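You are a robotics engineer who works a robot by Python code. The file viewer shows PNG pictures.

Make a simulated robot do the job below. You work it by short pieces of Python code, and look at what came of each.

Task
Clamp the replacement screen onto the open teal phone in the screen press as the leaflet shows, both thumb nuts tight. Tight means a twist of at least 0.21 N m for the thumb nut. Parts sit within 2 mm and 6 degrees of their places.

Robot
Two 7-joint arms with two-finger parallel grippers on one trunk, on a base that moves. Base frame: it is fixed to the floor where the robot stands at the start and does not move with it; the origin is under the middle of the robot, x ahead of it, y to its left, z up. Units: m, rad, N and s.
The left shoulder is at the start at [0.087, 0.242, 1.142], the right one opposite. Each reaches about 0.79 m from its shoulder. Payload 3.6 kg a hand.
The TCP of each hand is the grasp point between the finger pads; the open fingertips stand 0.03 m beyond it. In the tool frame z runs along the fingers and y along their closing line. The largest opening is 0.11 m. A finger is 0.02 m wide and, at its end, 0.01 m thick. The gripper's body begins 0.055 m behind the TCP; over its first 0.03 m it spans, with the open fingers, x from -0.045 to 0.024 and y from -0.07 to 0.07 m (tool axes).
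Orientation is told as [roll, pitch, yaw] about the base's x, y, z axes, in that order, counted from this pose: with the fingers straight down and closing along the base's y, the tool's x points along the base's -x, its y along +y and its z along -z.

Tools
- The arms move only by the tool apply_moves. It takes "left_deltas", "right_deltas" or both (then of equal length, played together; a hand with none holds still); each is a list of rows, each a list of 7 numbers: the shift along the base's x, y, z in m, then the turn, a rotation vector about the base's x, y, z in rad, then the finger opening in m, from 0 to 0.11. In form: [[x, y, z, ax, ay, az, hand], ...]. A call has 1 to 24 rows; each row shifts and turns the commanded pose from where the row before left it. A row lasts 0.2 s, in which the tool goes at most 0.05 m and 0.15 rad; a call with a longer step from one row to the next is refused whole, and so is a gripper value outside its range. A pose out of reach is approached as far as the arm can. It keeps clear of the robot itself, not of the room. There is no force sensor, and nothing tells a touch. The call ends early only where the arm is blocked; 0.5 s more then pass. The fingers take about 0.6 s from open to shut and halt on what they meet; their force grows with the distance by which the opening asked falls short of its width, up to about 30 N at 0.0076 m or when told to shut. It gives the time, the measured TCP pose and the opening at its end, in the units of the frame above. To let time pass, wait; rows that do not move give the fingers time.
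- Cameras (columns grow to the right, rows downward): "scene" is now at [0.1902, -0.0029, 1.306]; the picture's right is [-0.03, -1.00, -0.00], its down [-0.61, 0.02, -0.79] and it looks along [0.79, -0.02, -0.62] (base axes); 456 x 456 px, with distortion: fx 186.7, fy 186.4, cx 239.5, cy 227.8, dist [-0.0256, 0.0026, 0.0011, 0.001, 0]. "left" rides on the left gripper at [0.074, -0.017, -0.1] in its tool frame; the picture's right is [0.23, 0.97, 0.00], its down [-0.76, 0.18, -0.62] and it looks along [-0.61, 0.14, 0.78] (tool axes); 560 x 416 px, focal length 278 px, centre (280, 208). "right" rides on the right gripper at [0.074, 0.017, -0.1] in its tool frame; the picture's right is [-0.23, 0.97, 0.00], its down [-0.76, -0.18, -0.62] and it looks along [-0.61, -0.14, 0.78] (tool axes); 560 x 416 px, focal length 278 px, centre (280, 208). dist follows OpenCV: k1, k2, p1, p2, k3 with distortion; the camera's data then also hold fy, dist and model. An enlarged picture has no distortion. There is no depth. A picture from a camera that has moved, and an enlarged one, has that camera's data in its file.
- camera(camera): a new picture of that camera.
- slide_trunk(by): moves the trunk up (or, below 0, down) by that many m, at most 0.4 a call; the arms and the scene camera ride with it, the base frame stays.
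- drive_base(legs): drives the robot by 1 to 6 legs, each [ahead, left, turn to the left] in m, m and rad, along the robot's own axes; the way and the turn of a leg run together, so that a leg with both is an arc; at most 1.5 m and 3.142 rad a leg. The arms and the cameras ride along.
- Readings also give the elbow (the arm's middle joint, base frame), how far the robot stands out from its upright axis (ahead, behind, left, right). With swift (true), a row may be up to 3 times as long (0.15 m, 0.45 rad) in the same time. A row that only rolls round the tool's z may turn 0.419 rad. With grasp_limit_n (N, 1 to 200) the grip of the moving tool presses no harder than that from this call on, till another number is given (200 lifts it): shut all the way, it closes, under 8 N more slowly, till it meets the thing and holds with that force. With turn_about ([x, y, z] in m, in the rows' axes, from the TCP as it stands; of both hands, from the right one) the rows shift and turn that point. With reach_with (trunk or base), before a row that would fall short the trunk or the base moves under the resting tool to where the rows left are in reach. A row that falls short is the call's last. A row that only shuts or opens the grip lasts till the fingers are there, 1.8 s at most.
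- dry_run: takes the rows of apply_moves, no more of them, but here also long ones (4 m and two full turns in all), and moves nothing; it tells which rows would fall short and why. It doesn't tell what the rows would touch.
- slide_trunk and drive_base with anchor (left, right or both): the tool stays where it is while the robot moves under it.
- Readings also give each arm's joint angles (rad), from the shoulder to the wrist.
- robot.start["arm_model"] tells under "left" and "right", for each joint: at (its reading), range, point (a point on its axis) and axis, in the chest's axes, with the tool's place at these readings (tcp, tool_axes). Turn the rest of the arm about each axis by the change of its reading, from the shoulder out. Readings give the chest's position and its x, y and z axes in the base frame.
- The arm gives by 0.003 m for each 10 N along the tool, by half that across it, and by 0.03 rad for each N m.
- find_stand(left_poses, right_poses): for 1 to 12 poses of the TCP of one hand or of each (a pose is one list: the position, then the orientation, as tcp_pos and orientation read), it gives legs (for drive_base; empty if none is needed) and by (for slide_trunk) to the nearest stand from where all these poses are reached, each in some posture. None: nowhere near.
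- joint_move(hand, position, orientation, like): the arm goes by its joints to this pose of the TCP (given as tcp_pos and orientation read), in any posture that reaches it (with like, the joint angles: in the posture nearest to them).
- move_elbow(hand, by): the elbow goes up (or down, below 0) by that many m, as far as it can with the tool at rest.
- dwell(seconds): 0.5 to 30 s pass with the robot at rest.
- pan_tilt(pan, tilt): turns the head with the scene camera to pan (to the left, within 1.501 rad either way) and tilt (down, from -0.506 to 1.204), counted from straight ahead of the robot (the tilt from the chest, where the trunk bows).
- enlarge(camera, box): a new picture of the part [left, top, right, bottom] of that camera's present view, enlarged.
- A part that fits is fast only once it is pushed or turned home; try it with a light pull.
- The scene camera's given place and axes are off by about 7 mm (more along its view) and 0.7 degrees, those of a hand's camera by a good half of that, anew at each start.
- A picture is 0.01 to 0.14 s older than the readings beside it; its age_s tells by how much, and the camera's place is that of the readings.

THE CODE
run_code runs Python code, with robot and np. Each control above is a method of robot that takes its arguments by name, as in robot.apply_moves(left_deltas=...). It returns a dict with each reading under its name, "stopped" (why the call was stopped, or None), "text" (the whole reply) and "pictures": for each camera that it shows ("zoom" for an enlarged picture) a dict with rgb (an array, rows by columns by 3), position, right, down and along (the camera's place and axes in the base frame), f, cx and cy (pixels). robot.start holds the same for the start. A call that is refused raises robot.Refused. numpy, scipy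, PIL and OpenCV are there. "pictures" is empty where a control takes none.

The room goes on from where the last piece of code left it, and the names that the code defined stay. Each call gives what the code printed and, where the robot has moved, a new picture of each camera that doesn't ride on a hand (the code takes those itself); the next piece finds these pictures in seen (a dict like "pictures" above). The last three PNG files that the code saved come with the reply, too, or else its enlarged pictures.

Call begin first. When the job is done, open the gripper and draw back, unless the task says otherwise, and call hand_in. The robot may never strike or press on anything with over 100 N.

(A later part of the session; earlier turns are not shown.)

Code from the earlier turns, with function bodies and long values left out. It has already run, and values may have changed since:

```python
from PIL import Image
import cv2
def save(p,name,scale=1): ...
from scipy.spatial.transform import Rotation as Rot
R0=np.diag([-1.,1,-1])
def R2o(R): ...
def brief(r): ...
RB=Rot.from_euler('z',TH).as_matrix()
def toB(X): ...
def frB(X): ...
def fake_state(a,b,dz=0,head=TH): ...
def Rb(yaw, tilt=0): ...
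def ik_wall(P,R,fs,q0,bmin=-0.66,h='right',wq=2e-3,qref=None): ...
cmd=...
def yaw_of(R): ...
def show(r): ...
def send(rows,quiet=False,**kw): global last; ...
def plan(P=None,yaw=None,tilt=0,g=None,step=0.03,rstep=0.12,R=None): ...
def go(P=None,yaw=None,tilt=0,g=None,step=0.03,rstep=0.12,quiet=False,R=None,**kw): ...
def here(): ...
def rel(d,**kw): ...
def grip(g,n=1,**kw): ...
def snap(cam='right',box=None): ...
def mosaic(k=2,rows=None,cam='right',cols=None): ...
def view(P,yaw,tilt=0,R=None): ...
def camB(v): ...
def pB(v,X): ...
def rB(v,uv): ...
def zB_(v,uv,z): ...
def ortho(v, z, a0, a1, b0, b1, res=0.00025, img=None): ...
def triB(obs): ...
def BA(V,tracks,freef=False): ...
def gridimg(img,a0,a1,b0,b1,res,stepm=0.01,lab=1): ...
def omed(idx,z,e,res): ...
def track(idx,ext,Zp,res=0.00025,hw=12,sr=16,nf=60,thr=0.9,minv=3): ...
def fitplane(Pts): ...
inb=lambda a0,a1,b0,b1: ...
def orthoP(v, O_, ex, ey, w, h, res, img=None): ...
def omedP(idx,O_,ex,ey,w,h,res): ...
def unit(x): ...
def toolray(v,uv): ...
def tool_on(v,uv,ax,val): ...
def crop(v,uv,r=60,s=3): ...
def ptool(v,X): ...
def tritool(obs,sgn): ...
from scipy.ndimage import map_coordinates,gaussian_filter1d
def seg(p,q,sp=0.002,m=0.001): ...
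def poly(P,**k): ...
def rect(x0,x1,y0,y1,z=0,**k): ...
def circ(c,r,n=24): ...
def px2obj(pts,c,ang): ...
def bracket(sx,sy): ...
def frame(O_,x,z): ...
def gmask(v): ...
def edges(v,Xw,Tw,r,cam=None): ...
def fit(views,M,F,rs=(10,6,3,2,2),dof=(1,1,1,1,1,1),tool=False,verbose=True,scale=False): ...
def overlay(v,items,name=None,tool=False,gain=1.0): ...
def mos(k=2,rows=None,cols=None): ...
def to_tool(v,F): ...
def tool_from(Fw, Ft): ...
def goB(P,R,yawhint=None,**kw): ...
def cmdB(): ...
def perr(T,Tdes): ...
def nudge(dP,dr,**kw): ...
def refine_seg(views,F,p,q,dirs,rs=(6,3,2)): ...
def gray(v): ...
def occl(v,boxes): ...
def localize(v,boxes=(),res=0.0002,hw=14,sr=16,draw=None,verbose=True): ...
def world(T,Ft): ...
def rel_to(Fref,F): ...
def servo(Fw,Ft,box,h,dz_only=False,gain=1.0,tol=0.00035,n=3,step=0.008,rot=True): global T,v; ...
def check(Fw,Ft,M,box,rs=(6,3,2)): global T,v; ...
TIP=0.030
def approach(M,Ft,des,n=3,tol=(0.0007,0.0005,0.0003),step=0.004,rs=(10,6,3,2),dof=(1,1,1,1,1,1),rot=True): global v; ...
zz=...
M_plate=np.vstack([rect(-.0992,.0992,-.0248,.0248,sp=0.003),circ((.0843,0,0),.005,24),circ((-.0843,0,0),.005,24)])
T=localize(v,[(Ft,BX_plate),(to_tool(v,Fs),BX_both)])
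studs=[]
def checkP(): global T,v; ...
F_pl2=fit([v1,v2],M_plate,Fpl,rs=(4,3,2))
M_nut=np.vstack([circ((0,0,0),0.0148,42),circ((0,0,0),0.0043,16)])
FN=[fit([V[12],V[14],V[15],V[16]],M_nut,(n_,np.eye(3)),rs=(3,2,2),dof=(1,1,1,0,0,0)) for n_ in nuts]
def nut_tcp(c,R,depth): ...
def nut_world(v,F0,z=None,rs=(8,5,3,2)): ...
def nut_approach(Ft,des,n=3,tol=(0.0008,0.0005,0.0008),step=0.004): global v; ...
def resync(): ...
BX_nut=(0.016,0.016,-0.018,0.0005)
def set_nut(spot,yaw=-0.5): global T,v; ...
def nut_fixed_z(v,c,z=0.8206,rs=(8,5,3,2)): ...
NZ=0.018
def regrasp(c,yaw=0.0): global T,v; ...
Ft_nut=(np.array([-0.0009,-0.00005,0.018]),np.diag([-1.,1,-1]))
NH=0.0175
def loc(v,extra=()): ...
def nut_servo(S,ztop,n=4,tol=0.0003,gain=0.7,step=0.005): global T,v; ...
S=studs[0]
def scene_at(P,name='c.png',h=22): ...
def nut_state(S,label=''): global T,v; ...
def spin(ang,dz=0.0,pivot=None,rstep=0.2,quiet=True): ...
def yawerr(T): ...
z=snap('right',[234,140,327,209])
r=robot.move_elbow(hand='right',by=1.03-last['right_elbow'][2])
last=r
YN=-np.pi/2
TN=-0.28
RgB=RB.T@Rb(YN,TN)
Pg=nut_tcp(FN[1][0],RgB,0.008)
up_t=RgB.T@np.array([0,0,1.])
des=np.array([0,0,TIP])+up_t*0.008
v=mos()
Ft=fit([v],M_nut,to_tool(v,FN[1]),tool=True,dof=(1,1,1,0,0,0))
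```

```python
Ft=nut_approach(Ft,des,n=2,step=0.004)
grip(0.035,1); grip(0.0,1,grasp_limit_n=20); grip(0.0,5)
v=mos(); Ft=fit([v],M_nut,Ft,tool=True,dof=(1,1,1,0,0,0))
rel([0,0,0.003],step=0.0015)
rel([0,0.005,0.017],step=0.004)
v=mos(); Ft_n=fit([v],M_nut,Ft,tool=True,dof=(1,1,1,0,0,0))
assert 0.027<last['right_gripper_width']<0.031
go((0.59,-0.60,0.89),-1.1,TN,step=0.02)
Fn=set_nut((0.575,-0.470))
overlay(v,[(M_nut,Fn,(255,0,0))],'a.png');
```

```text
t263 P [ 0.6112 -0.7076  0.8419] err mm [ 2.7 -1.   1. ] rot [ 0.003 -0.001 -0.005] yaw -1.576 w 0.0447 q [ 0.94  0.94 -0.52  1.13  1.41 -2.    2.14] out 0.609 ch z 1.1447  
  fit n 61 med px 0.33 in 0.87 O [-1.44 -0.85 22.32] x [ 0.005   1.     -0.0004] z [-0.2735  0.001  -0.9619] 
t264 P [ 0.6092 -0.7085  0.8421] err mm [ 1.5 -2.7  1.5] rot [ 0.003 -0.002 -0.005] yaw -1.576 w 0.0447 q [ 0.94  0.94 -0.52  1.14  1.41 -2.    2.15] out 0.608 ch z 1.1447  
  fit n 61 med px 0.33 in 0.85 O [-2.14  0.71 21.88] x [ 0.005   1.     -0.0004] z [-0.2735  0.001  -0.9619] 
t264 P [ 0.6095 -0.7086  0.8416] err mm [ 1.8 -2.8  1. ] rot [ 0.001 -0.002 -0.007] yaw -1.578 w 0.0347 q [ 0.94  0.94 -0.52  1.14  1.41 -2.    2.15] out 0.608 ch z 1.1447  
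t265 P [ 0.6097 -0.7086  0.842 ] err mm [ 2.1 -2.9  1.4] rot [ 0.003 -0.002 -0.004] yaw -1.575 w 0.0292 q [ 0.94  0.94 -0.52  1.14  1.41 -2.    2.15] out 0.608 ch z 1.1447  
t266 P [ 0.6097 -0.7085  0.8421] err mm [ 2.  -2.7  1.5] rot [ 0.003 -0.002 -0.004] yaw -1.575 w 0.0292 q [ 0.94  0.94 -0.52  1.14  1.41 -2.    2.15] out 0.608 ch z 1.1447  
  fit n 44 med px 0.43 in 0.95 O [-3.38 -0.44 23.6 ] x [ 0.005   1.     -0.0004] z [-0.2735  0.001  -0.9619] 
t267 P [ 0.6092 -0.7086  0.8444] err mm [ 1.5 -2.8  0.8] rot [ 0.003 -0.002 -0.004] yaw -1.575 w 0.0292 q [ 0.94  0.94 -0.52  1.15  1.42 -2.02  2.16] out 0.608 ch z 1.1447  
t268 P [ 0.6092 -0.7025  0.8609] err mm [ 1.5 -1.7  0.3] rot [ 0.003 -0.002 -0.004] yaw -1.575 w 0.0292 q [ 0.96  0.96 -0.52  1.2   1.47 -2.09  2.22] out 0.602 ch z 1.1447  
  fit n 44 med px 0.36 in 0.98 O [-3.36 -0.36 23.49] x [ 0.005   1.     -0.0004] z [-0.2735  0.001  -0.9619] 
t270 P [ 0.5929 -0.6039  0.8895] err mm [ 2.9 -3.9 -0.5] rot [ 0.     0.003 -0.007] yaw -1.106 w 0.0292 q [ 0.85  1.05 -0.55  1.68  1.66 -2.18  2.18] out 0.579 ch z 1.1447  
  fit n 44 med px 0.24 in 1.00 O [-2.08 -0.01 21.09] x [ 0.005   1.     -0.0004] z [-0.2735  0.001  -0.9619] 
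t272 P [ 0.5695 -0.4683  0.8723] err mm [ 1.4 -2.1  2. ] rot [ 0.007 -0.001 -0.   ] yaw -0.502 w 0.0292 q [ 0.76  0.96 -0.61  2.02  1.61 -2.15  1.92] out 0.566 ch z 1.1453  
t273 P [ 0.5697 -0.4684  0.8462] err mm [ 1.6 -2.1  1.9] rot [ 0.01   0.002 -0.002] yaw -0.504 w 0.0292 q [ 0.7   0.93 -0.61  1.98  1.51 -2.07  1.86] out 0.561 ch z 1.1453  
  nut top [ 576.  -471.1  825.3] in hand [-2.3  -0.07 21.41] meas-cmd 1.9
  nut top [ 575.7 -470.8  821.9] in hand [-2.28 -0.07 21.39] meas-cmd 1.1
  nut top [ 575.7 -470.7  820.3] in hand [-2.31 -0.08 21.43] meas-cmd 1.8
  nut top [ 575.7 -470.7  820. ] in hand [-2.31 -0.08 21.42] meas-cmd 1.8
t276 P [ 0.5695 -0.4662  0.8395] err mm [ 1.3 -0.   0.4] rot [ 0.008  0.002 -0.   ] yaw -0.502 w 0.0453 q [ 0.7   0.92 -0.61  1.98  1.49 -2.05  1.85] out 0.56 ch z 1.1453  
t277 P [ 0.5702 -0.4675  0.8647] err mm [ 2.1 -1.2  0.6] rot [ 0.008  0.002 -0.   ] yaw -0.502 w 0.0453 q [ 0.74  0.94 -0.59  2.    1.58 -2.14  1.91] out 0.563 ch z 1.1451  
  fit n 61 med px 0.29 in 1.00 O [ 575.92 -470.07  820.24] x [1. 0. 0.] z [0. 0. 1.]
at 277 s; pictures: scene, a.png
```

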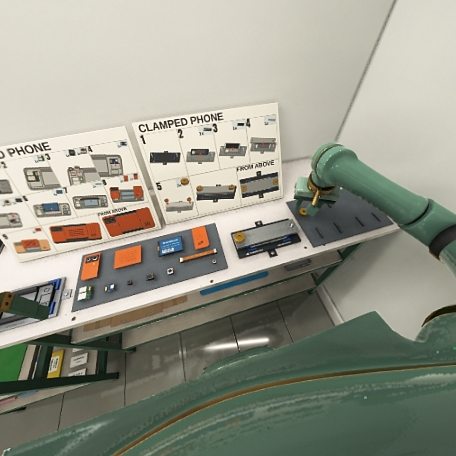

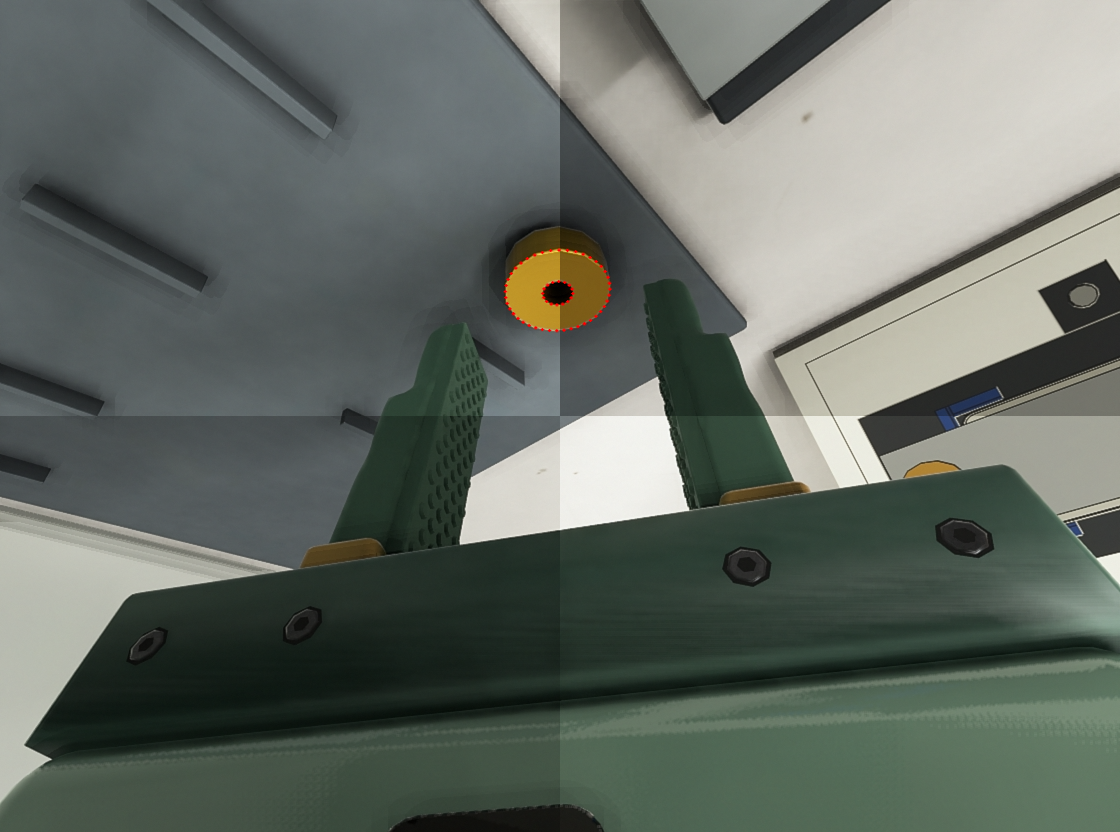

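```python
F2=regrasp(Fn[0])
Ft_nut=(F2[0].copy(),np.diag([-1.,1,-1])); print(Ft_nut[0])
assert 0.027<last['right_gripper_width']<0.031
rel([0,0,0.045],step=0.015)
S=studs[1]
go((S[0],S[1],0.905),2.2,step=0.025)
go((S[0],S[1],0.905),4.1,step=0.025)
e=nut_servo(S,0.847+NH+0.003)
save(v,'a.png')
```

```text
t279 P [ 0.578  -0.4714  0.8738] err mm [ 2.1 -1.4  0.2] rot [ 0.006  0.003 -0.001] yaw -0.001 w 0.042 q [ 0.92  0.91 -0.66  1.77  1.97 -2.31  1.42] out 0.555 ch z 1.1451  
  nut in tool [ 0.35  0.97 53.32] world [ 577.18 -470.42  820.6 ] 10
  nut in tool [-0.67  0.03 33.03] world [ 577.16 -470.57  820.6 ] 7
  nut in tool [-0.03 -0.31 16.89] world [ 577.18 -470.6   820.6 ] 2
  nut in tool [ 0.62  0.17 17.48] world [ 577.1  -470.48  820.6 ] 2
t283 P [ 0.5771 -0.4715  0.8391] err mm [ 1.5 -2.5  0.2] rot [ 0.007  0.002 -0.003] yaw -0.003 w 0.034 q [ 0.82  0.86 -0.61  1.73  1.84 -2.25  1.34] out 0.545 ch z 1.1454  
t283 P [ 0.5767 -0.4713  0.8394] err mm [ 1.1 -2.2  0.5] rot [ 0.007  0.002 -0.003] yaw -0.003 w 0.0285 q [ 0.82  0.86 -0.61  1.74  1.84 -2.25  1.34] out 0.545 ch z 1.1454  
t284 P [ 0.5767 -0.4713  0.8394] err mm [ 1.1 -2.2  0.5] rot [ 0.007  0.002 -0.003] yaw -0.003 w 0.0285 q [ 0.82  0.86 -0.61  1.74  1.84 -2.25  1.34] out 0.545 ch z 1.1454  
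  held: nut in tool [ 0.05 -0.06 18.66]
  fit n 42 med px 0.18 in 1.00 O [-0.09 -0.09 18.87] x [-1.      0.0037 -0.0018] z [ 0.0018  0.0068 -1.    ] 
t286 P [ 0.5773 -0.4707  0.8592] err mm [ 1.7 -1.7  0.3] rot [ 0.005  0.001 -0.005] yaw -0.005 w 0.0285 q [ 0.87  0.89 -0.63  1.76  1.92 -2.28  1.39] out 0.551 ch z 1.1454  
  fit n 41 med px 0.21 in 1.00 O [ 0.05 -0.07 18.66] x [-1.      0.0037 -0.0018] z [ 0.0018  0.0068 -1.    ] 
[ 0.0001 -0.0001  0.0187]
t287 P [ 0.5768 -0.471   0.9042] err mm [ 1.2 -1.9  0.3] rot [ 0.005  0.001 -0.003] yaw -0.003 w 0.0285 q [ 1.    0.93 -0.68  1.79  2.09 -2.39  1.51] out 0.559 ch z 1.1462  
t291 P [ 0.5275 -0.399   0.9068] err mm [-0.7 -1.3  1.8] rot [ 0.     0.003 -0.004] yaw 2.196 w 0.0285 q [ 1.    0.89 -0.77  2.05  2.19 -2.46 -0.33] out 0.55 ch z 1.1448  
t295 P [ 0.5277 -0.3995  0.9072] err mm [-0.5 -1.8  2.2] rot [-0.002  0.    -0.007] yaw -2.190 w 0.0285 q [ 0.97  0.88 -0.74  2.05  2.2  -2.5  -2.21] out 0.547 ch z 1.1453  
  nut-stud mm [ 0.7  -1.42 20.83] tilt [ 0.0012 -0.0021] n 36 z-cmd 2.00
  nut-stud mm [ 0.82  0.34 -0.04] tilt [-0.0001 -0.0021] n 28 z-cmd 1.96
  nut-stud mm [ 0.25 -0.23 -0.34] tilt [ 0.0015 -0.003 ] n 27 z-cmd 1.62
at 297 s; pictures: scene, a.png
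```

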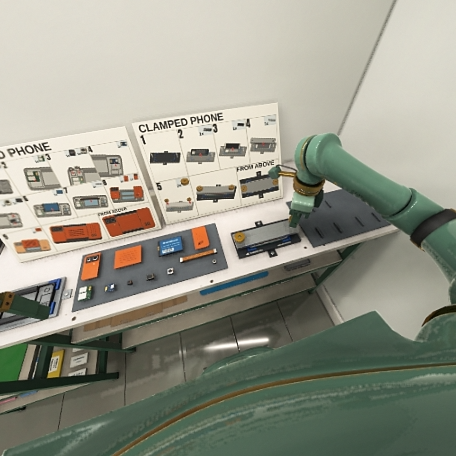

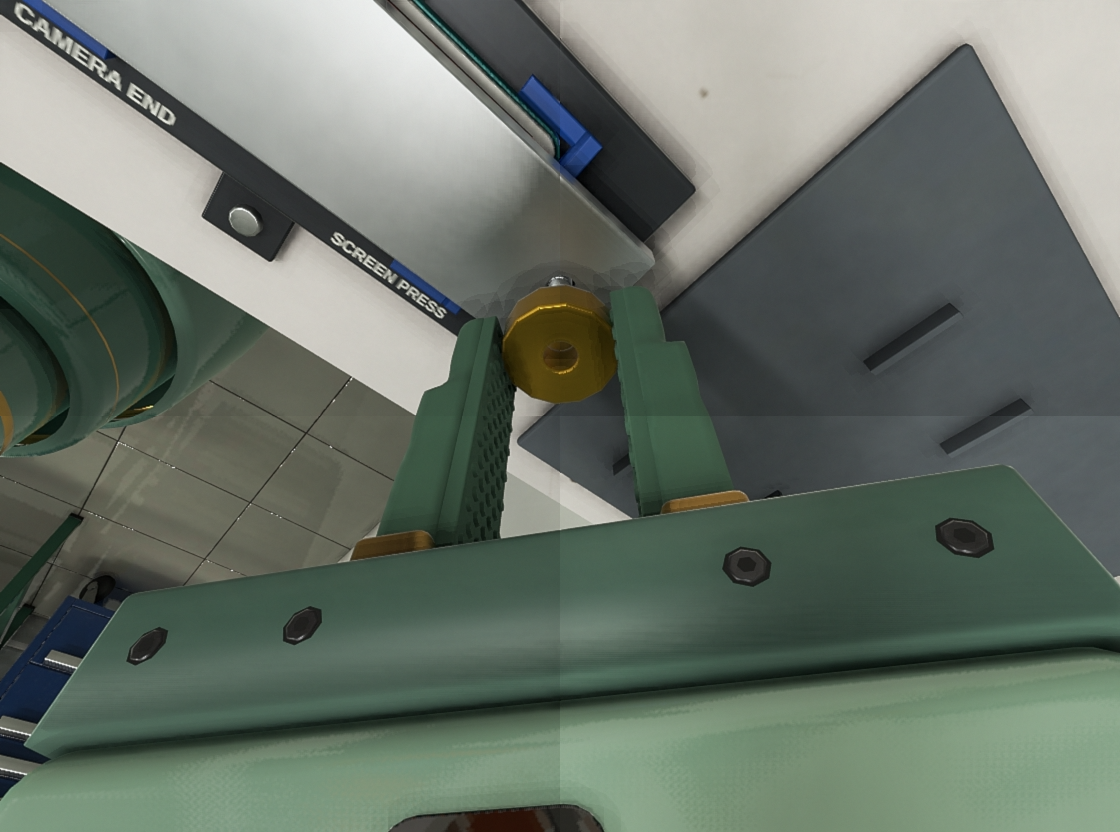

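```python
for i in range(16):
    stp=0.0018 if e[2]>-0.011 else 0.001
    rel(np.r_[-e[:2]*0.35,-stp],step=0.001,quiet=True); e,dz=nut_state(S)
    if dz>0.0037: break
save(v,'a.png')
```

```text
nut-stud mm [-0.72  0.16  0.65] z-cmd 1.41 in-hand [-2.44 -0.78 22.22] n 28 w 0.0285 j7 -2.26
  nut-stud mm [-1.23  0.55 -1.05] z-cmd 1.51 in-hand [-2.55 -0.84 22.35] n 28 w 0.0285 j7 -2.26
  nut-stud mm [-0.74  0.55 -3.07] z-cmd 1.29 in-hand [-2.39 -0.79 22.03] n 27 w 0.0285 j7 -2.27
  nut-stud mm [ 0.17  0.07 -4.68] z-cmd 1.48 in-hand [-2.46 -0.81 22.1 ] n 26 w 0.0285 j7 -2.27
  nut-stud mm [ 0.41  0.25 -6.25] z-cmd 1.71 in-hand [-2.24 -0.74 21.75] n 23 w 0.0285 j7 -2.28
  nut-stud mm [ 0.06 -0.4  -7.52] z-cmd 2.24 in-hand [-2.16 -0.69 21.64] n 22 w 0.0285 j7 -2.28
  nut-stud mm [ 0.08 -0.04 -9.62] z-cmd 1.94 in-hand [-2.15 -0.67 21.7 ] n 18 w 0.0285 j7 -2.29
  nut-stud mm [  0.18   0.12 -12.2 ] z-cmd 1.16 in-hand [-2.33 -0.71 22.02] n 18 w 0.0285 j7 -2.29
  nut-stud mm [  0.28   0.23 -12.68] z-cmd 1.69 in-hand [-2.83 -0.82 22.59] n 18 w 0.0284 j7 -2.29
  nut-stud mm [  0.34   0.18 -13.38] z-cmd 1.99 in-hand [-2.86 -0.81 22.6 ] n 17 w 0.0284 j7 -2.30
  nut-stud mm [  0.01   0.21 -14.08] z-cmd 2.28 in-hand [-2.97 -0.85 22.81] n 17 w 0.0277 j7 -2.30
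  nut-stud mm [ -0.01   0.16 -14.14] z-cmd 3.22 in-hand [-2.93 -0.85 22.75] n 17 w 0.0277 j7 -2.30
  nut-stud mm [  0.01   0.21 -14.13] z-cmd 4.24 in-hand [-2.98 -0.88 22.84] n 18 w 0.0277 j7 -2.31
at 304 s; pictures: scene, a.png
```

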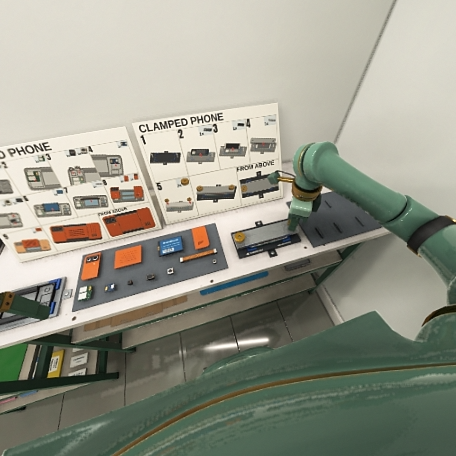

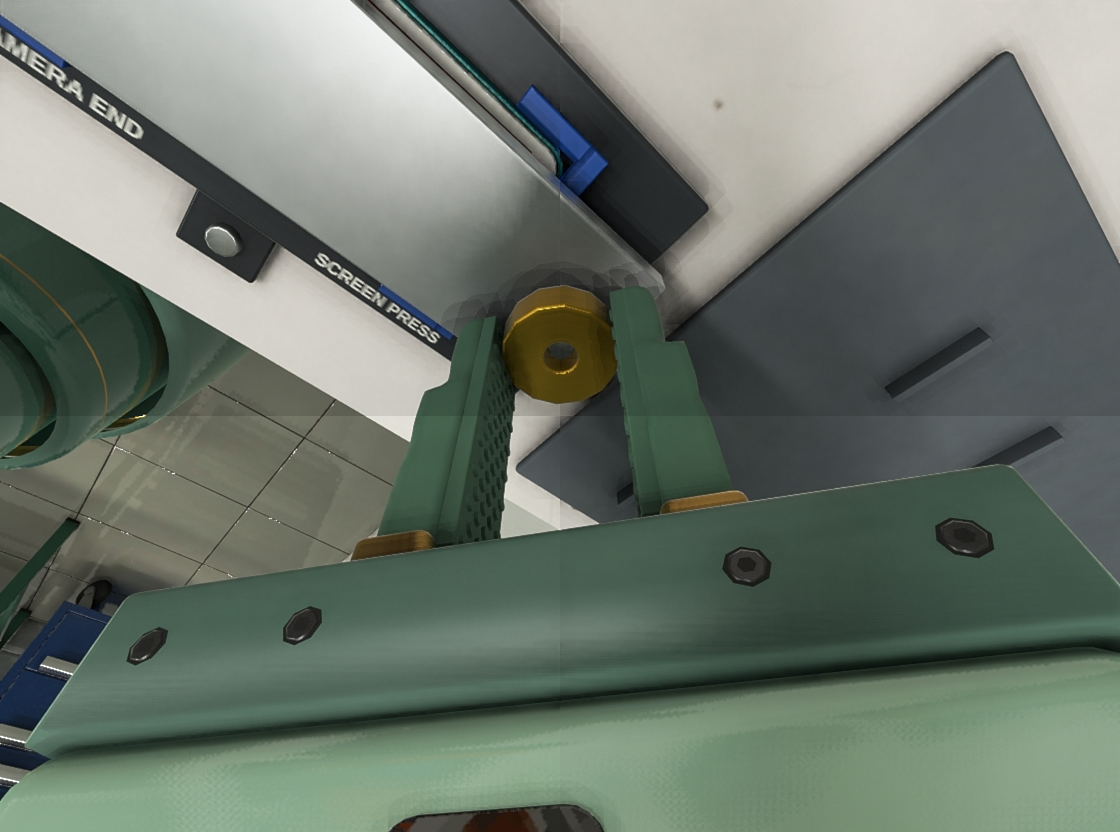

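```python
def M_poly(r=0.0150,n=14):
    a=np.arange(n)*2*np.pi/n; return poly(np.c_[r*np.cos(a),r*np.sin(a),0*a],sp=0.0007,m=0.0008)
PER=2*np.pi/14
def nut_phase(c_t,z=None,dbg=None):
    "phase of the 14 facets about the vertical, in the tool (positive = counter-clockwise from above)"
    z=snap('right',[234,143,327,212]) if z is None else z
    z['w']=last['right_gripper_width']
    img=cv2.GaussianBlur(z['rgb'].astype(np.float32),(0,0),1.0)
    yel=(img[...,0]+img[...,1])/2-img[...,2]*1.0; red=img[...,0]-img[...,1]*0.85
    th=np.linspace(-np.pi*0.42,np.pi*0.42,260)+np.pi   # far rim: silhouette of the top face
    rr=np.linspace(0.0130,0.0168,153)
    P=np.array(c_t)+np.stack([np.outer(np.cos(th),rr),np.outer(np.sin(th),rr),np.zeros((len(th),len(rr)))],-1)
    uv=ptool(z,P.reshape(-1,3)).astype(np.float32).reshape(len(th),len(rr),2)
    pr=cv2.remap(img,uv[...,0],uv[...,1],cv2.INTER_LINEAR); ch=(pr[...,0]-pr[...,2])/(pr.sum(-1)+10)
    g=-gaussian_filter1d(ch,2,axis=1,order=1); r=rr[g.argmax(1)]
    best=None
    for ph in np.arange(0,PER,PER/120):
        m=np.cos(PER/2)/np.cos((th-ph)%PER-PER/2); A=np.c_[np.ones_like(th),np.cos(th),np.sin(th)]; y=r-0.015*m
        w=np.ones_like(th)
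        for _ in range(3):
            c=np.linalg.lstsq(A*w[:,None],y*w,rcond=None)[0]; res=y-A@c; w=1/np.sqrt(1+(res/8e-5)**2)
        cost=np.mean(np.log1p((res/8e-5)**2))
        if best is None or cost<best[0]: best=(cost,ph,c)
    return (-best[1])%PER,best[0],z
ph,cost,z=nut_phase(Ft_nut[0]); print(ph,cost)
for i in range(4):
    spin(-1.25,-0.0001,pivot=Ft_nut[0]*[1,1,0]); e,dz=nut_state(S); ph,cost,z=nut_phase(Ft_nut[0]); print('     yaw err %.4f phase %.3f cost %.2f'%(yawerr(T),ph,cost))
save(z,'a.png',2)
```

```text
0.1495996501709425 1.101315840920962
  nut-stud mm [ -0.62   0.54 -15.69] z-cmd 2.77 in-hand [ 0.28 -0.12 18.61] n 20 w 0.0267 j7 -1.15
     yaw err -0.0024 phase 0.258 cost 0.96
  nut-stud mm [ -0.15   0.55 -15.08] z-cmd 3.48 in-hand [-2.22 -0.67 22.04] n 10 w 0.0267 j7 0.06
     yaw err 0.0025 phase 0.258 cost 0.63
  nut-stud mm [  0.46   0.12 -15.15] z-cmd 3.51 in-hand [ 0.75  0.01 17.94] n 38 w 0.0267 j7 1.27
     yaw err 0.0003 phase 0.254 cost 0.92
  nut-stud mm [  0.33  -0.37 -15.5 ] z-cmd 3.26 in-hand [-2.1  -0.64 21.83] n 30 w 0.0267 j7 2.49
     yaw err -0.0052 phase 0.251 cost 0.94
at 311 s; pictures: scene, a.png
```

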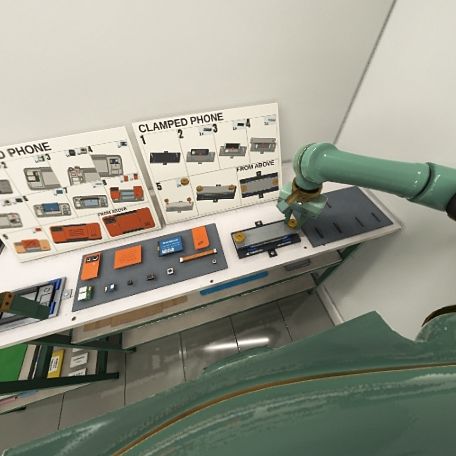

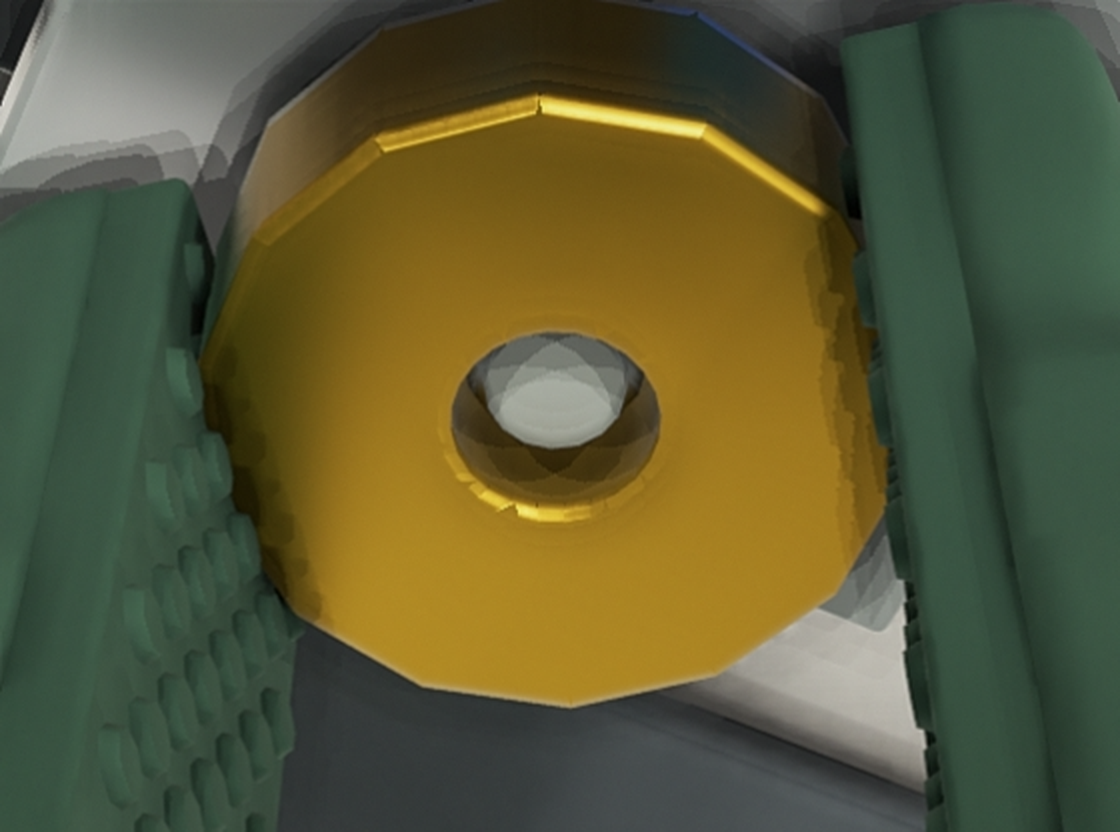

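```python
def stud_depth(z,c_t):
    "how far the stud's top lies under the nut's top, from the enlarged picture"
    z.pop('gm',None)
    Fh=fit([z],circ((0,0,0),0.0043,48),(np.array(c_t,float),np.diag([-1.,1,-1])),tool=True,dof=(1,1,0,0,0,0),rs=(14,8,4,3),verbose=False)
    best=[]
    g=cv2.GaussianBlur(z['rgb'].astype(np.float32).mean(2),(0,0),0.8); bl=cv2.GaussianBlur(z['rgb'][...,2].astype(np.float32),(0,0),0.8)
    a=np.linspace(np.pi-0.9,np.pi+0.9,25)+0.22
    for d in np.arange(-0.002,0.005,0.00005):
        f=lambda r:ptool(z,Fh[0]+np.c_[r*np.cos(a),r*np.sin(a),np.full(len(a),d)]).astype(np.float32)
        i_,o_=f(0.00288),f(0.00312); best.append(((cv2.remap(bl,i_[:,:1],i_[:,1:],1)-cv2.remap(bl,o_[:,:1],o_[:,1:],1)).mean(),d))
    return max(best)[1],Fh[0]
print(stud_depth(z,Ft_nut[0]))
REC=[]
def center_on(S,ztop,n=3):
    global v,T
    for i in range(n+1):
        v=mos(); T=loc(v,[(to_tool(v,(np.array([S[0],S[1],ztop]),np.eye(3))),BX_nut)]); e=T[0]+T[1][:,2]*NZ-[S[0],S[1],ztop]
        if i==n or (np.abs(e[:2]).max()<0.0005 and abs(e[2])<0.0008): break
        rel(-e*0.8,quiet=True,step=0.004)
    print('  centred',np.round(e*1e3,2)); return e
def rewind(S,ztop,j7=-2.5):
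    grip(0.04,1,quiet=True); ang=(last['right_joint angles'][6]-j7)
    spin(ang*1.02,rstep=0.35); center_on(S,ztop)
def close(F):
    grip(0.034,1,quiet=True); grip(0.0,1,grasp_limit_n=F,quiet=True); grip(0.0,4,quiet=True)
def probe(S,label=''):
    global v,T,zz
    v=mos(); T=loc(v,[((np.array([0,0,NZ]),np.eye(3)),(0.017,0.017,-0.001,0.019))])
    ct=T[1].T@(np.array([S[0],S[1],probe.z])-T[0]); ph,cost,zz=nut_phase(ct); d,ch=stud_depth(zz,ct)
    ye=yawerr(T); ty=Rot.from_matrix(T[1]@R0.T).as_rotvec() 
    print(label,'yaw %.2f j7 %.2f'%(cmd['yaw'],last['right_joint angles'][6]),'err %.4f'%ye,'meas-err %.4f'%Rot.from_matrix(v['mR']@v['cR'].T).as_rotvec()[2],'phase %.3f (%.1f)'%(ph,cost),'depth %.2f'%(d*1e3),'ct',np.round(ct*1e3,1),'w',last['right_gripper_width'])
    REC.append((label,cmd['yaw'],ye,ph,d)); return ph,d,ye
def wrap(x): return (x+PER/2)%PER-PER/2
def stroke(S,inc=0.64,jmax=2.7,stop=0.07,nmax=99):
    ph0,d,ye=probe(S,'start')
    for k in range(nmax):
        if last['right_joint angles'][6]+inc>jmax: return False
        spin(-inc,-inc*0.00022,rstep=0.16); ph,d,ye=probe(S,'turn '); 
        if abs(wrap(ph-ph0))>stop: print('slip',wrap(ph-ph0)); return True
        ph0=ph
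probe.z=0.8495
rewind(S,0.8495); close(10)
stroke(S)
save(zz,'a.png',2)
```

```text
(np.float64(0.002599999999999992), array([ 0.0003, -0.0001,  0.0187]))
  centred [ 0.12 -0.3  -0.48]
start yaw 4.19 j7 -2.40 err -0.0070 meas-err -0.0086 phase 0.093 (0.9) depth 2.55 ct [-0.4 -0.1 17. ] w 0.0293
turn  yaw 3.55 j7 -1.82 err -0.0024 meas-err -0.0026 phase 0.093 (0.7) depth 2.45 ct [-0.4 -0.  17.2] w 0.0293
turn  yaw 2.91 j7 -1.21 err -0.0040 meas-err -0.0046 phase 0.101 (0.6) depth 2.40 ct [-0.2  0.  16.3] w 0.0293
turn  yaw 2.27 j7 -0.59 err -0.0082 meas-err -0.0098 phase 0.123 (0.9) depth 3.10 ct [-0.2 -0.1 16.6] w 0.0293
turn  yaw 1.63 j7 0.02 err -0.0094 meas-err -0.0098 phase 0.135 (0.4) depth 3.25 ct [-0.2 -0.2 16.5] w 0.0293
turn  yaw 0.99 j7 0.65 err -0.0069 meas-err -0.0078 phase 0.135 (1.2) depth 2.15 ct [-0.3  0.  16.6] w 0.0293
turn  yaw 0.35 j7 1.27 err -0.0015 meas-err -0.0038 phase 0.123 (0.7) depth 1.90 ct [-0.3 -0.1 16.6] w 0.0293
turn  yaw -0.29 j7 1.89 err -0.0052 meas-err -0.0088 phase 0.123 (0.9) depth 1.85 ct [-0.4 -0.  16.9] w 0.0293
turn  yaw -0.93 j7 2.53 err -0.0094 meas-err -0.0108 phase 0.135 (0.7) depth 1.70 ct [-0.6 -0.  17.3] w 0.0293
at 328 s; pictures: scene, a.png
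```

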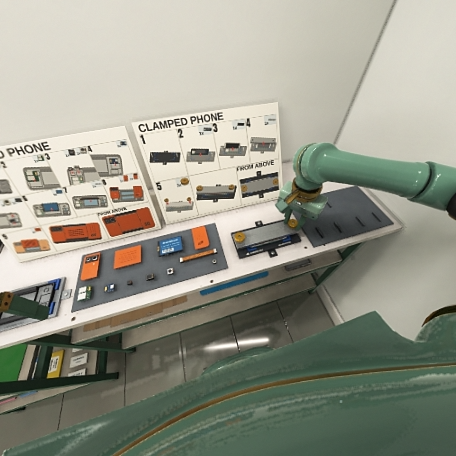

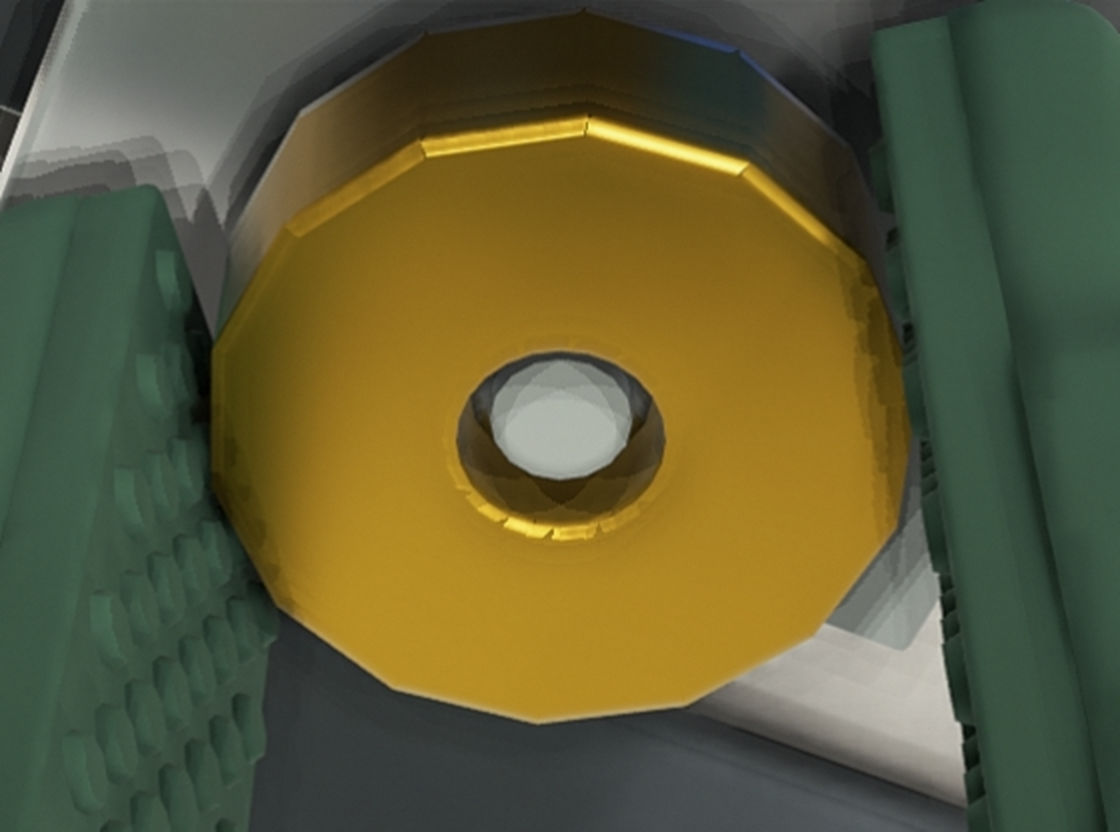

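```python
def switch(S,ztop,yaw):
    grip(0.042,1,quiet=True); rel([0,0,0.032],step=0.012,quiet=True)
    go((S[0],S[1],here()[2]),yaw,step=0.02,quiet=True)
    v=mos(); T=loc(v,[(to_tool(v,(np.array([S[0],S[1],ztop]),np.eye(3))),BX_nut)]); e=T[0]+T[1][:,2]*NZ-[S[0],S[1],ztop]
    rel(-e+[0,0,0.001],step=0.008,quiet=True); center_on(S,ztop); show(last)
S=studs[0]; probe.z=0.8495
switch(S,0.8495,2.0); spin(2.7,rstep=0.35); center_on(S,0.8495); close(7)
stroke(S)
save(zz,'a.png',2)
```

```text
centred [-0.23  0.01  0.25]
t338 P [ 0.5293 -0.2281  0.8672] err mm [ 0.3 -0.3  2.4] rot [-0.001 -0.002 -0.008] yaw 1.992 w 0.042 q [ 1.12  0.46 -1.08  1.92  2.01 -2.43  0.17] out 0.426 ch z 1.1455  
  centred [-0.33  0.3  -0.25]
start yaw 4.70 j7 -2.50 err -0.0108 meas-err -0.0118 phase 0.194 (0.8) depth 2.70 ct [ 0.  -0.1 17.5] w 0.0274
turn  yaw 4.06 j7 -1.94 err -0.0069 meas-err -0.0068 phase 0.142 (1.5) depth 2.45 ct [-0.1  0.1 19.4] w 0.0274
turn  yaw 3.42 j7 -1.34 err -0.0100 meas-err -0.0118 phase 0.142 (0.9) depth 2.30 ct [ 0.2  0.1 19. ] w 0.0274
turn  yaw 2.78 j7 -0.73 err -0.0047 meas-err -0.0068 phase 0.165 (0.7) depth 2.25 ct [ 0.2 -0.  19.1] w 0.0274
turn  yaw 2.14 j7 -0.11 err -0.0055 meas-err -0.0070 phase 0.172 (0.4) depth 2.90 ct [ 0.2 -0.  18.8] w 0.0274
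turn  yaw 1.50 j7 0.50 err -0.0079 meas-err -0.0080 phase 0.168 (0.4) depth 2.00 ct [ 0.1  0.1 19. ] w 0.0274
turn  yaw 0.86 j7 1.11 err -0.0049 meas-err -0.0070 phase 0.187 (0.6) depth 1.90 ct [ 0.1 -0.  18.9] w 0.0274
turn  yaw 0.22 j7 1.72 err -0.0046 meas-err -0.0070 phase 0.183 (0.6) depth 1.80 ct [ 0.  -0.1 18.8] w 0.0274
turn  yaw -0.42 j7 2.34 err -0.0055 meas-err -0.0070 phase 0.194 (1.7) depth 1.70 ct [-0.  -0.2 18.7] w 0.0274
at 352 s; pictures: scene, a.png
```

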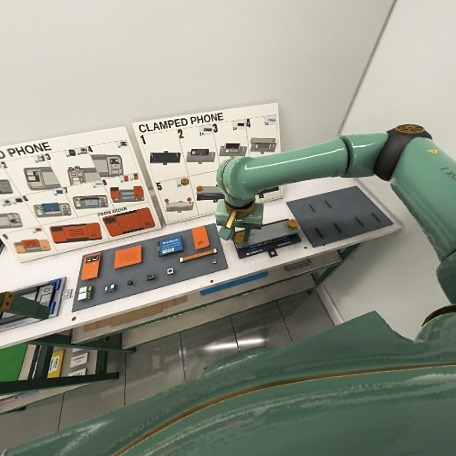

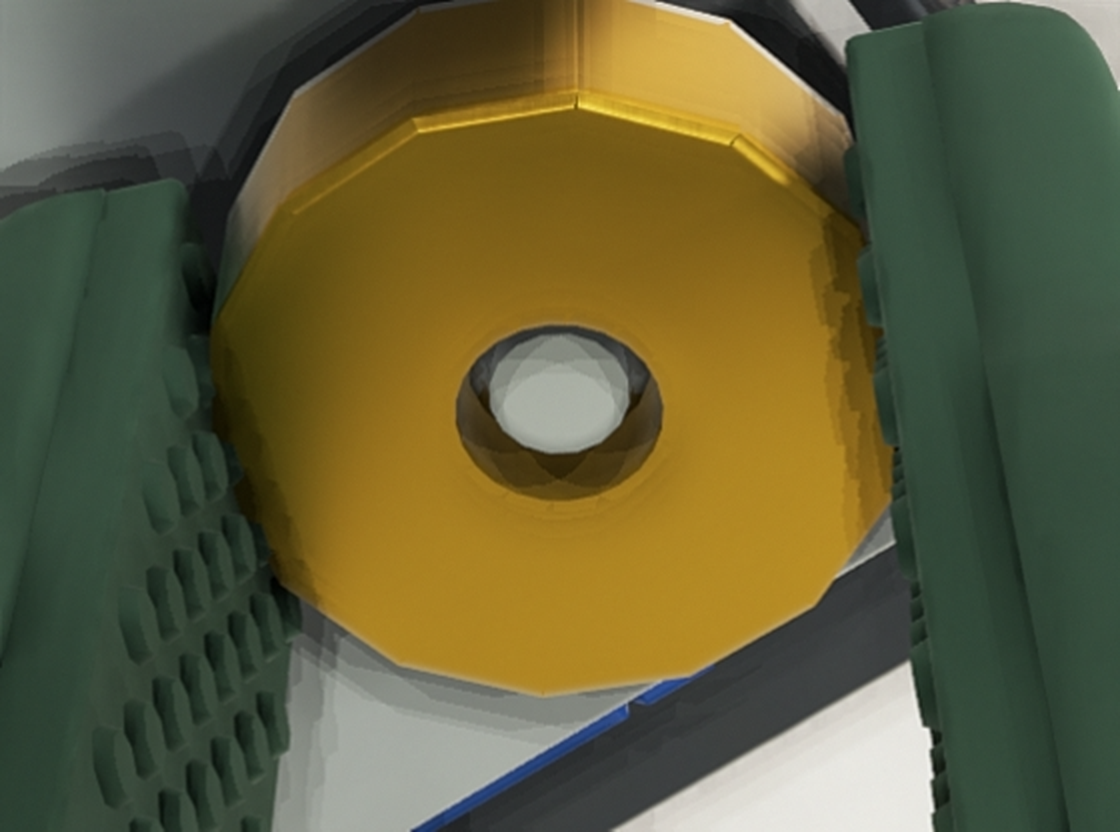

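```python
grip(0.042,1,quiet=True); rel([0,0,0.035],step=0.012,quiet=True)
go((0.53,-0.40,0.90),np.pi/2,step=0.02)
go((0.53,-0.47,0.865),np.pi/2,-0.45,g=0.09,step=0.015)
def side_view(S,name,zc=0.836):
    v=mos(); 
    try: loc(v)
    except Exception as ex: v.pop('fP',None)
    u=pB(v,[S[0],S[1],zc])[0]/2; z=snap('right',[u[0]-46,u[1]-35,u[0]+47,u[1]+34])
    if 'fP' in v: z['fP'],z['fR']=v['fP'],v['fR']
    save(z,name,2); return v,z
vv,z=side_view(studs[1],'a.png'); save(vv,'b.png')
```

```text
t358 P [ 0.5319 -0.4027  0.903 ] err mm [ 1.9 -2.7  3. ] rot [-0.004  0.007 -0.002] yaw 1.569 w 0.0425 q [ 1.42  1.04 -1.32  2.04  2.05 -1.97  0.05] out 0.566 ch z 1.1454  
t359 P [ 0.5299 -0.4727  0.8695] err mm [-0.1 -2.7  4.5] rot [-0.005  0.003 -0.007] yaw 1.562 w 0.0904 q [ 1.1   1.3  -1.12  1.82  2.2  -1.47 -0.74] out 0.603 ch z 1.1454
at 359 s; pictures: scene, a.png, b.png
```

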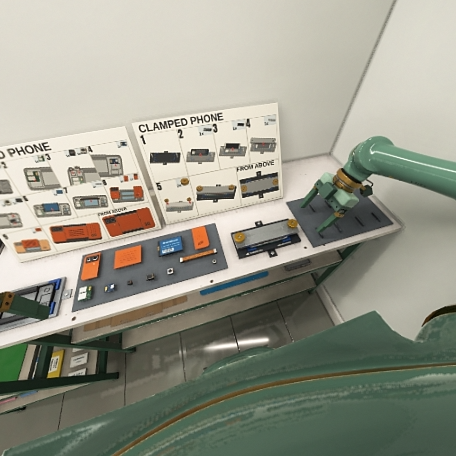

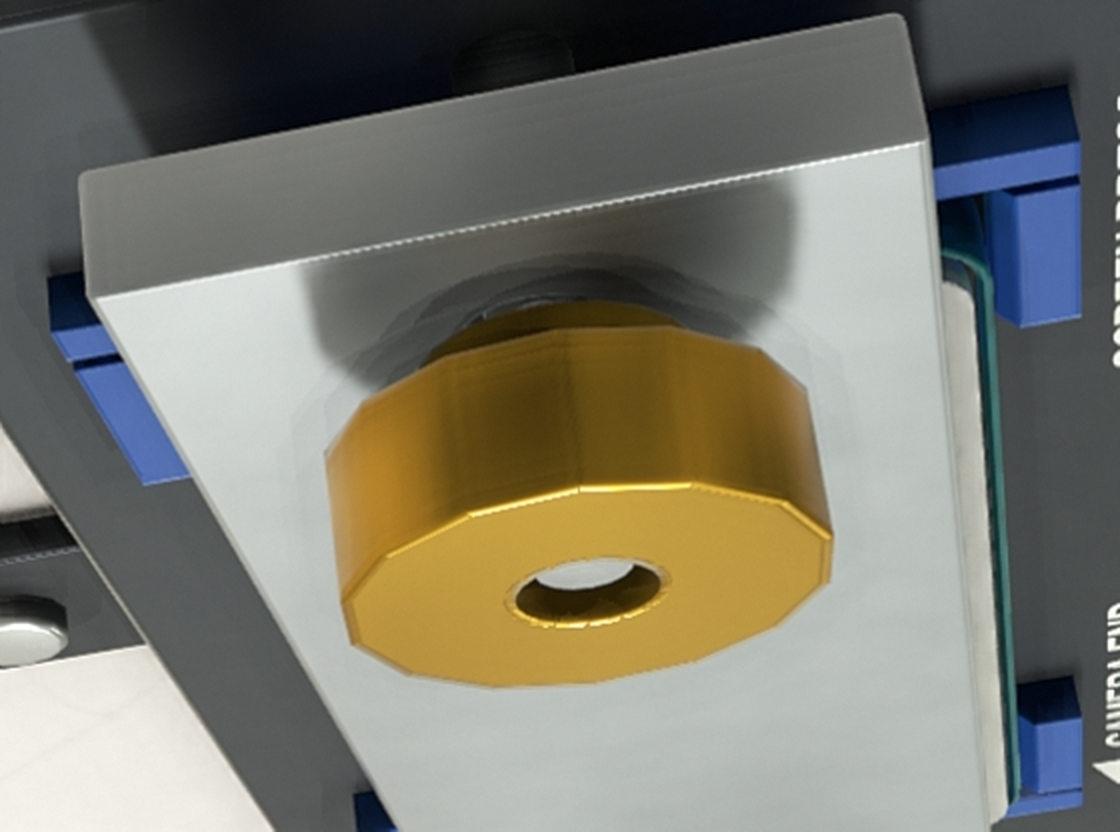

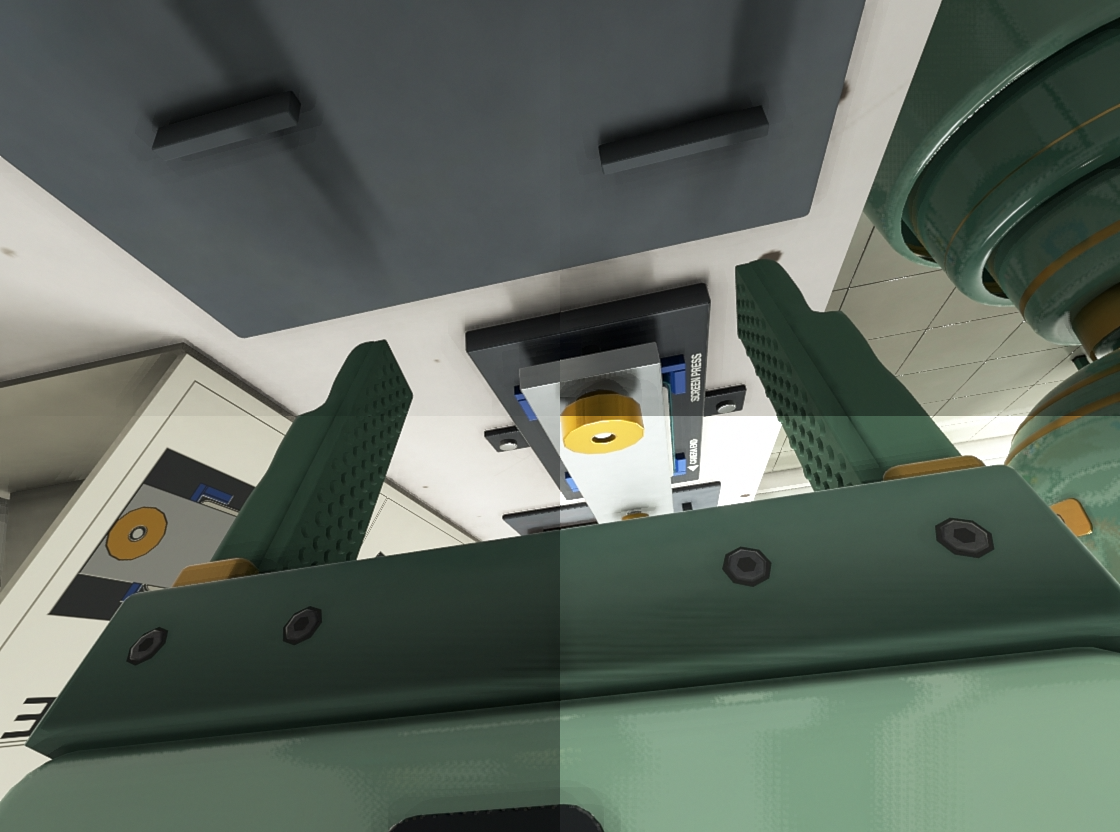

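```python
S=studs[1]; I3=np.eye(3)
z.pop('gm',None); z['w']=0.11
Ftop=fit([z],np.vstack([circ((0,0,0),0.0148,60),circ((0,0,0),0.0045,24)]),(np.array([S[0],S[1],0.8487]),I3),dof=(1,0,1,0,0,0),rs=(16,8,4))
im=overlay(z,[(circ((0,0,0),0.0148,60),Ftop,(255,0,0)),(circ((0,0,-0.011),0.0148,60),Ftop,(255,0,0)),(circ((0,0,-0.017),0.009,60),Ftop,(0,255,0)),(M_plate,F_pl2,(0,255,255))])
Image.fromarray(cv2.resize(im,None,fx=2,fy=2,interpolation=cv2.INTER_CUBIC)).save('a.png')
```

```text
fit n 86 med px 1.09 in 0.48 O [ 528.1  -397.73  846.85] x [1. 0. 0.] z [0. 0. 1.]
at 359 s; pictures: a.png
```

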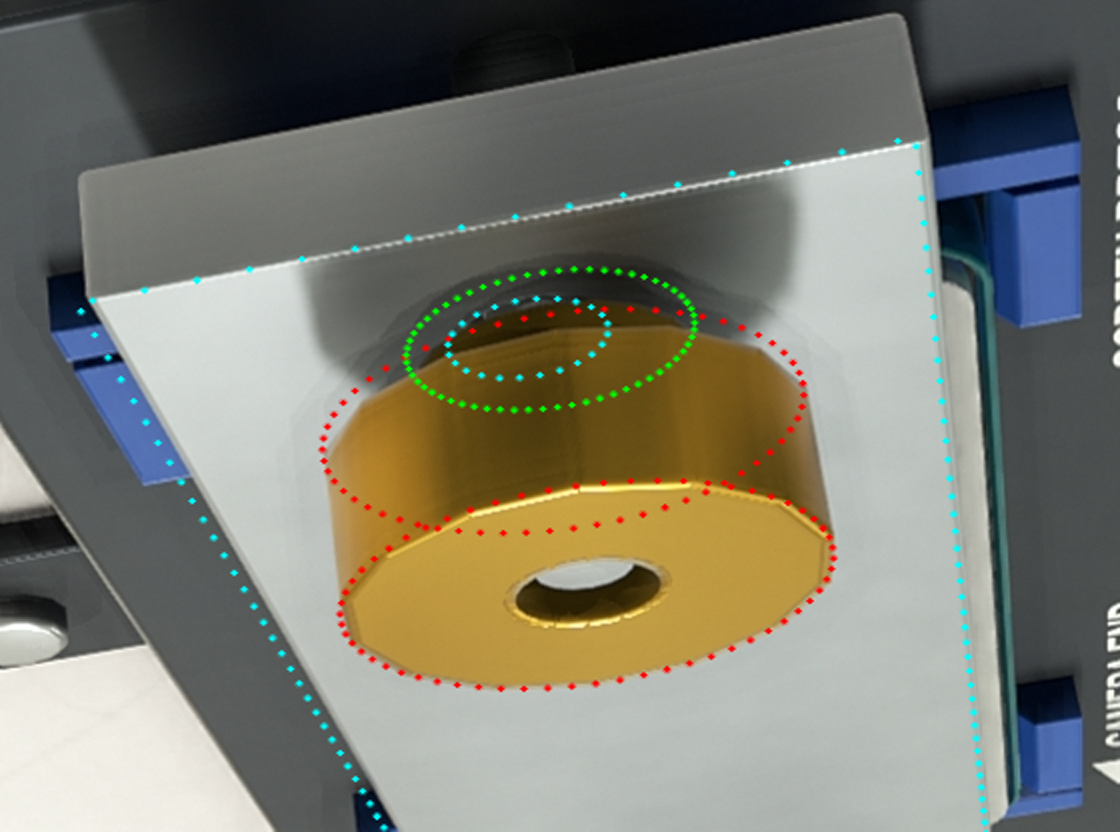

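```python
go((0.53,-0.44,0.905),np.pi/2,0,g=0.042,step=0.015)
S=studs[1]; probe.z=0.8487
go((S[0],S[1],0.90),4.2,step=0.02,quiet=True)
rel([0,0,-0.032],quiet=True,step=0.01) if False else None
def descend_on(S,ztop):
    v=mos(); T=loc(v,[(to_tool(v,(np.array([S[0],S[1],ztop]),np.eye(3))),BX_nut)]); e=T[0]+T[1][:,2]*NZ-[S[0],S[1],ztop]
    rel(-e+[0,0,0.001],step=0.008,quiet=True); center_on(S,ztop)
descend_on(S,0.8487); close(7)
print(stroke(S,inc=1.28))
S=studs[0]
switch(S,0.8487,2.0); spin(2.7,rstep=0.35); center_on(S,0.8487); close(7)
print(stroke(S,inc=1.28))
save(zz,'a.png',2)
```

```text
t361 P [ 0.5301 -0.4418  0.9086] err mm [ 0.1 -1.8  3.6] rot [-0.003  0.005 -0.006] yaw 1.565 w 0.0662 q [ 1.37  1.14 -1.25  2.02  2.07 -1.98 -0.06] out 0.584 ch z 1.1454  
  centred [-0.15 -0.3  -0.14]
start yaw 4.20 j7 -2.53 err -0.0098 meas-err -0.0098 phase 0.396 (1.3) depth 1.60 ct [-0.3  0.  18. ] w 0.0277
turn  yaw 2.92 j7 -1.29 err -0.0027 meas-err -0.0048 phase 0.396 (0.8) depth 1.45 ct [ 0.   0.3 16.7] w 0.0277
turn  yaw 1.64 j7 -0.03 err -0.0095 meas-err -0.0110 phase 0.438 (0.5) depth 2.20 ct [-0.2 -0.3 17.3] w 0.0277
turn  yaw 0.36 j7 1.23 err -0.0093 meas-err -0.0120 phase 0.411 (0.8) depth 0.90 ct [-0.1 -0.1 17.2] w 0.0277
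turn  yaw -0.92 j7 2.48 err -0.0112 meas-err -0.0130 phase 0.381 (0.9) depth 1.65 ct [-0.2 -0.1 17. ] w 0.0277
False
  centred [ 0.2  -0.05 -0.13]
t388 P [ 0.5297 -0.2299  0.8669] err mm [-0.2 -3.   7. ] rot [-0.001  0.001 -0.012] yaw 1.988 w 0.0423 q [ 1.23  0.5  -1.21  1.92  1.97 -2.26  0.11] out 0.434 ch z 1.146  
  centred [-0.03  0.57  0.  ]
start yaw 4.70 j7 -2.48 err -0.0106 meas-err -0.0108 phase 0.097 (3.6) depth 1.85 ct [-0.2  0.5 18.1] w 0.0296
turn  yaw 3.42 j7 -1.32 err -0.0135 meas-err -0.0148 phase 0.441 (0.5) depth 1.35 ct [-0.3  0.1 20.9] w 0.0296
slip -0.1047197551196597
True
at 397 s; pictures: scene, a.png
```

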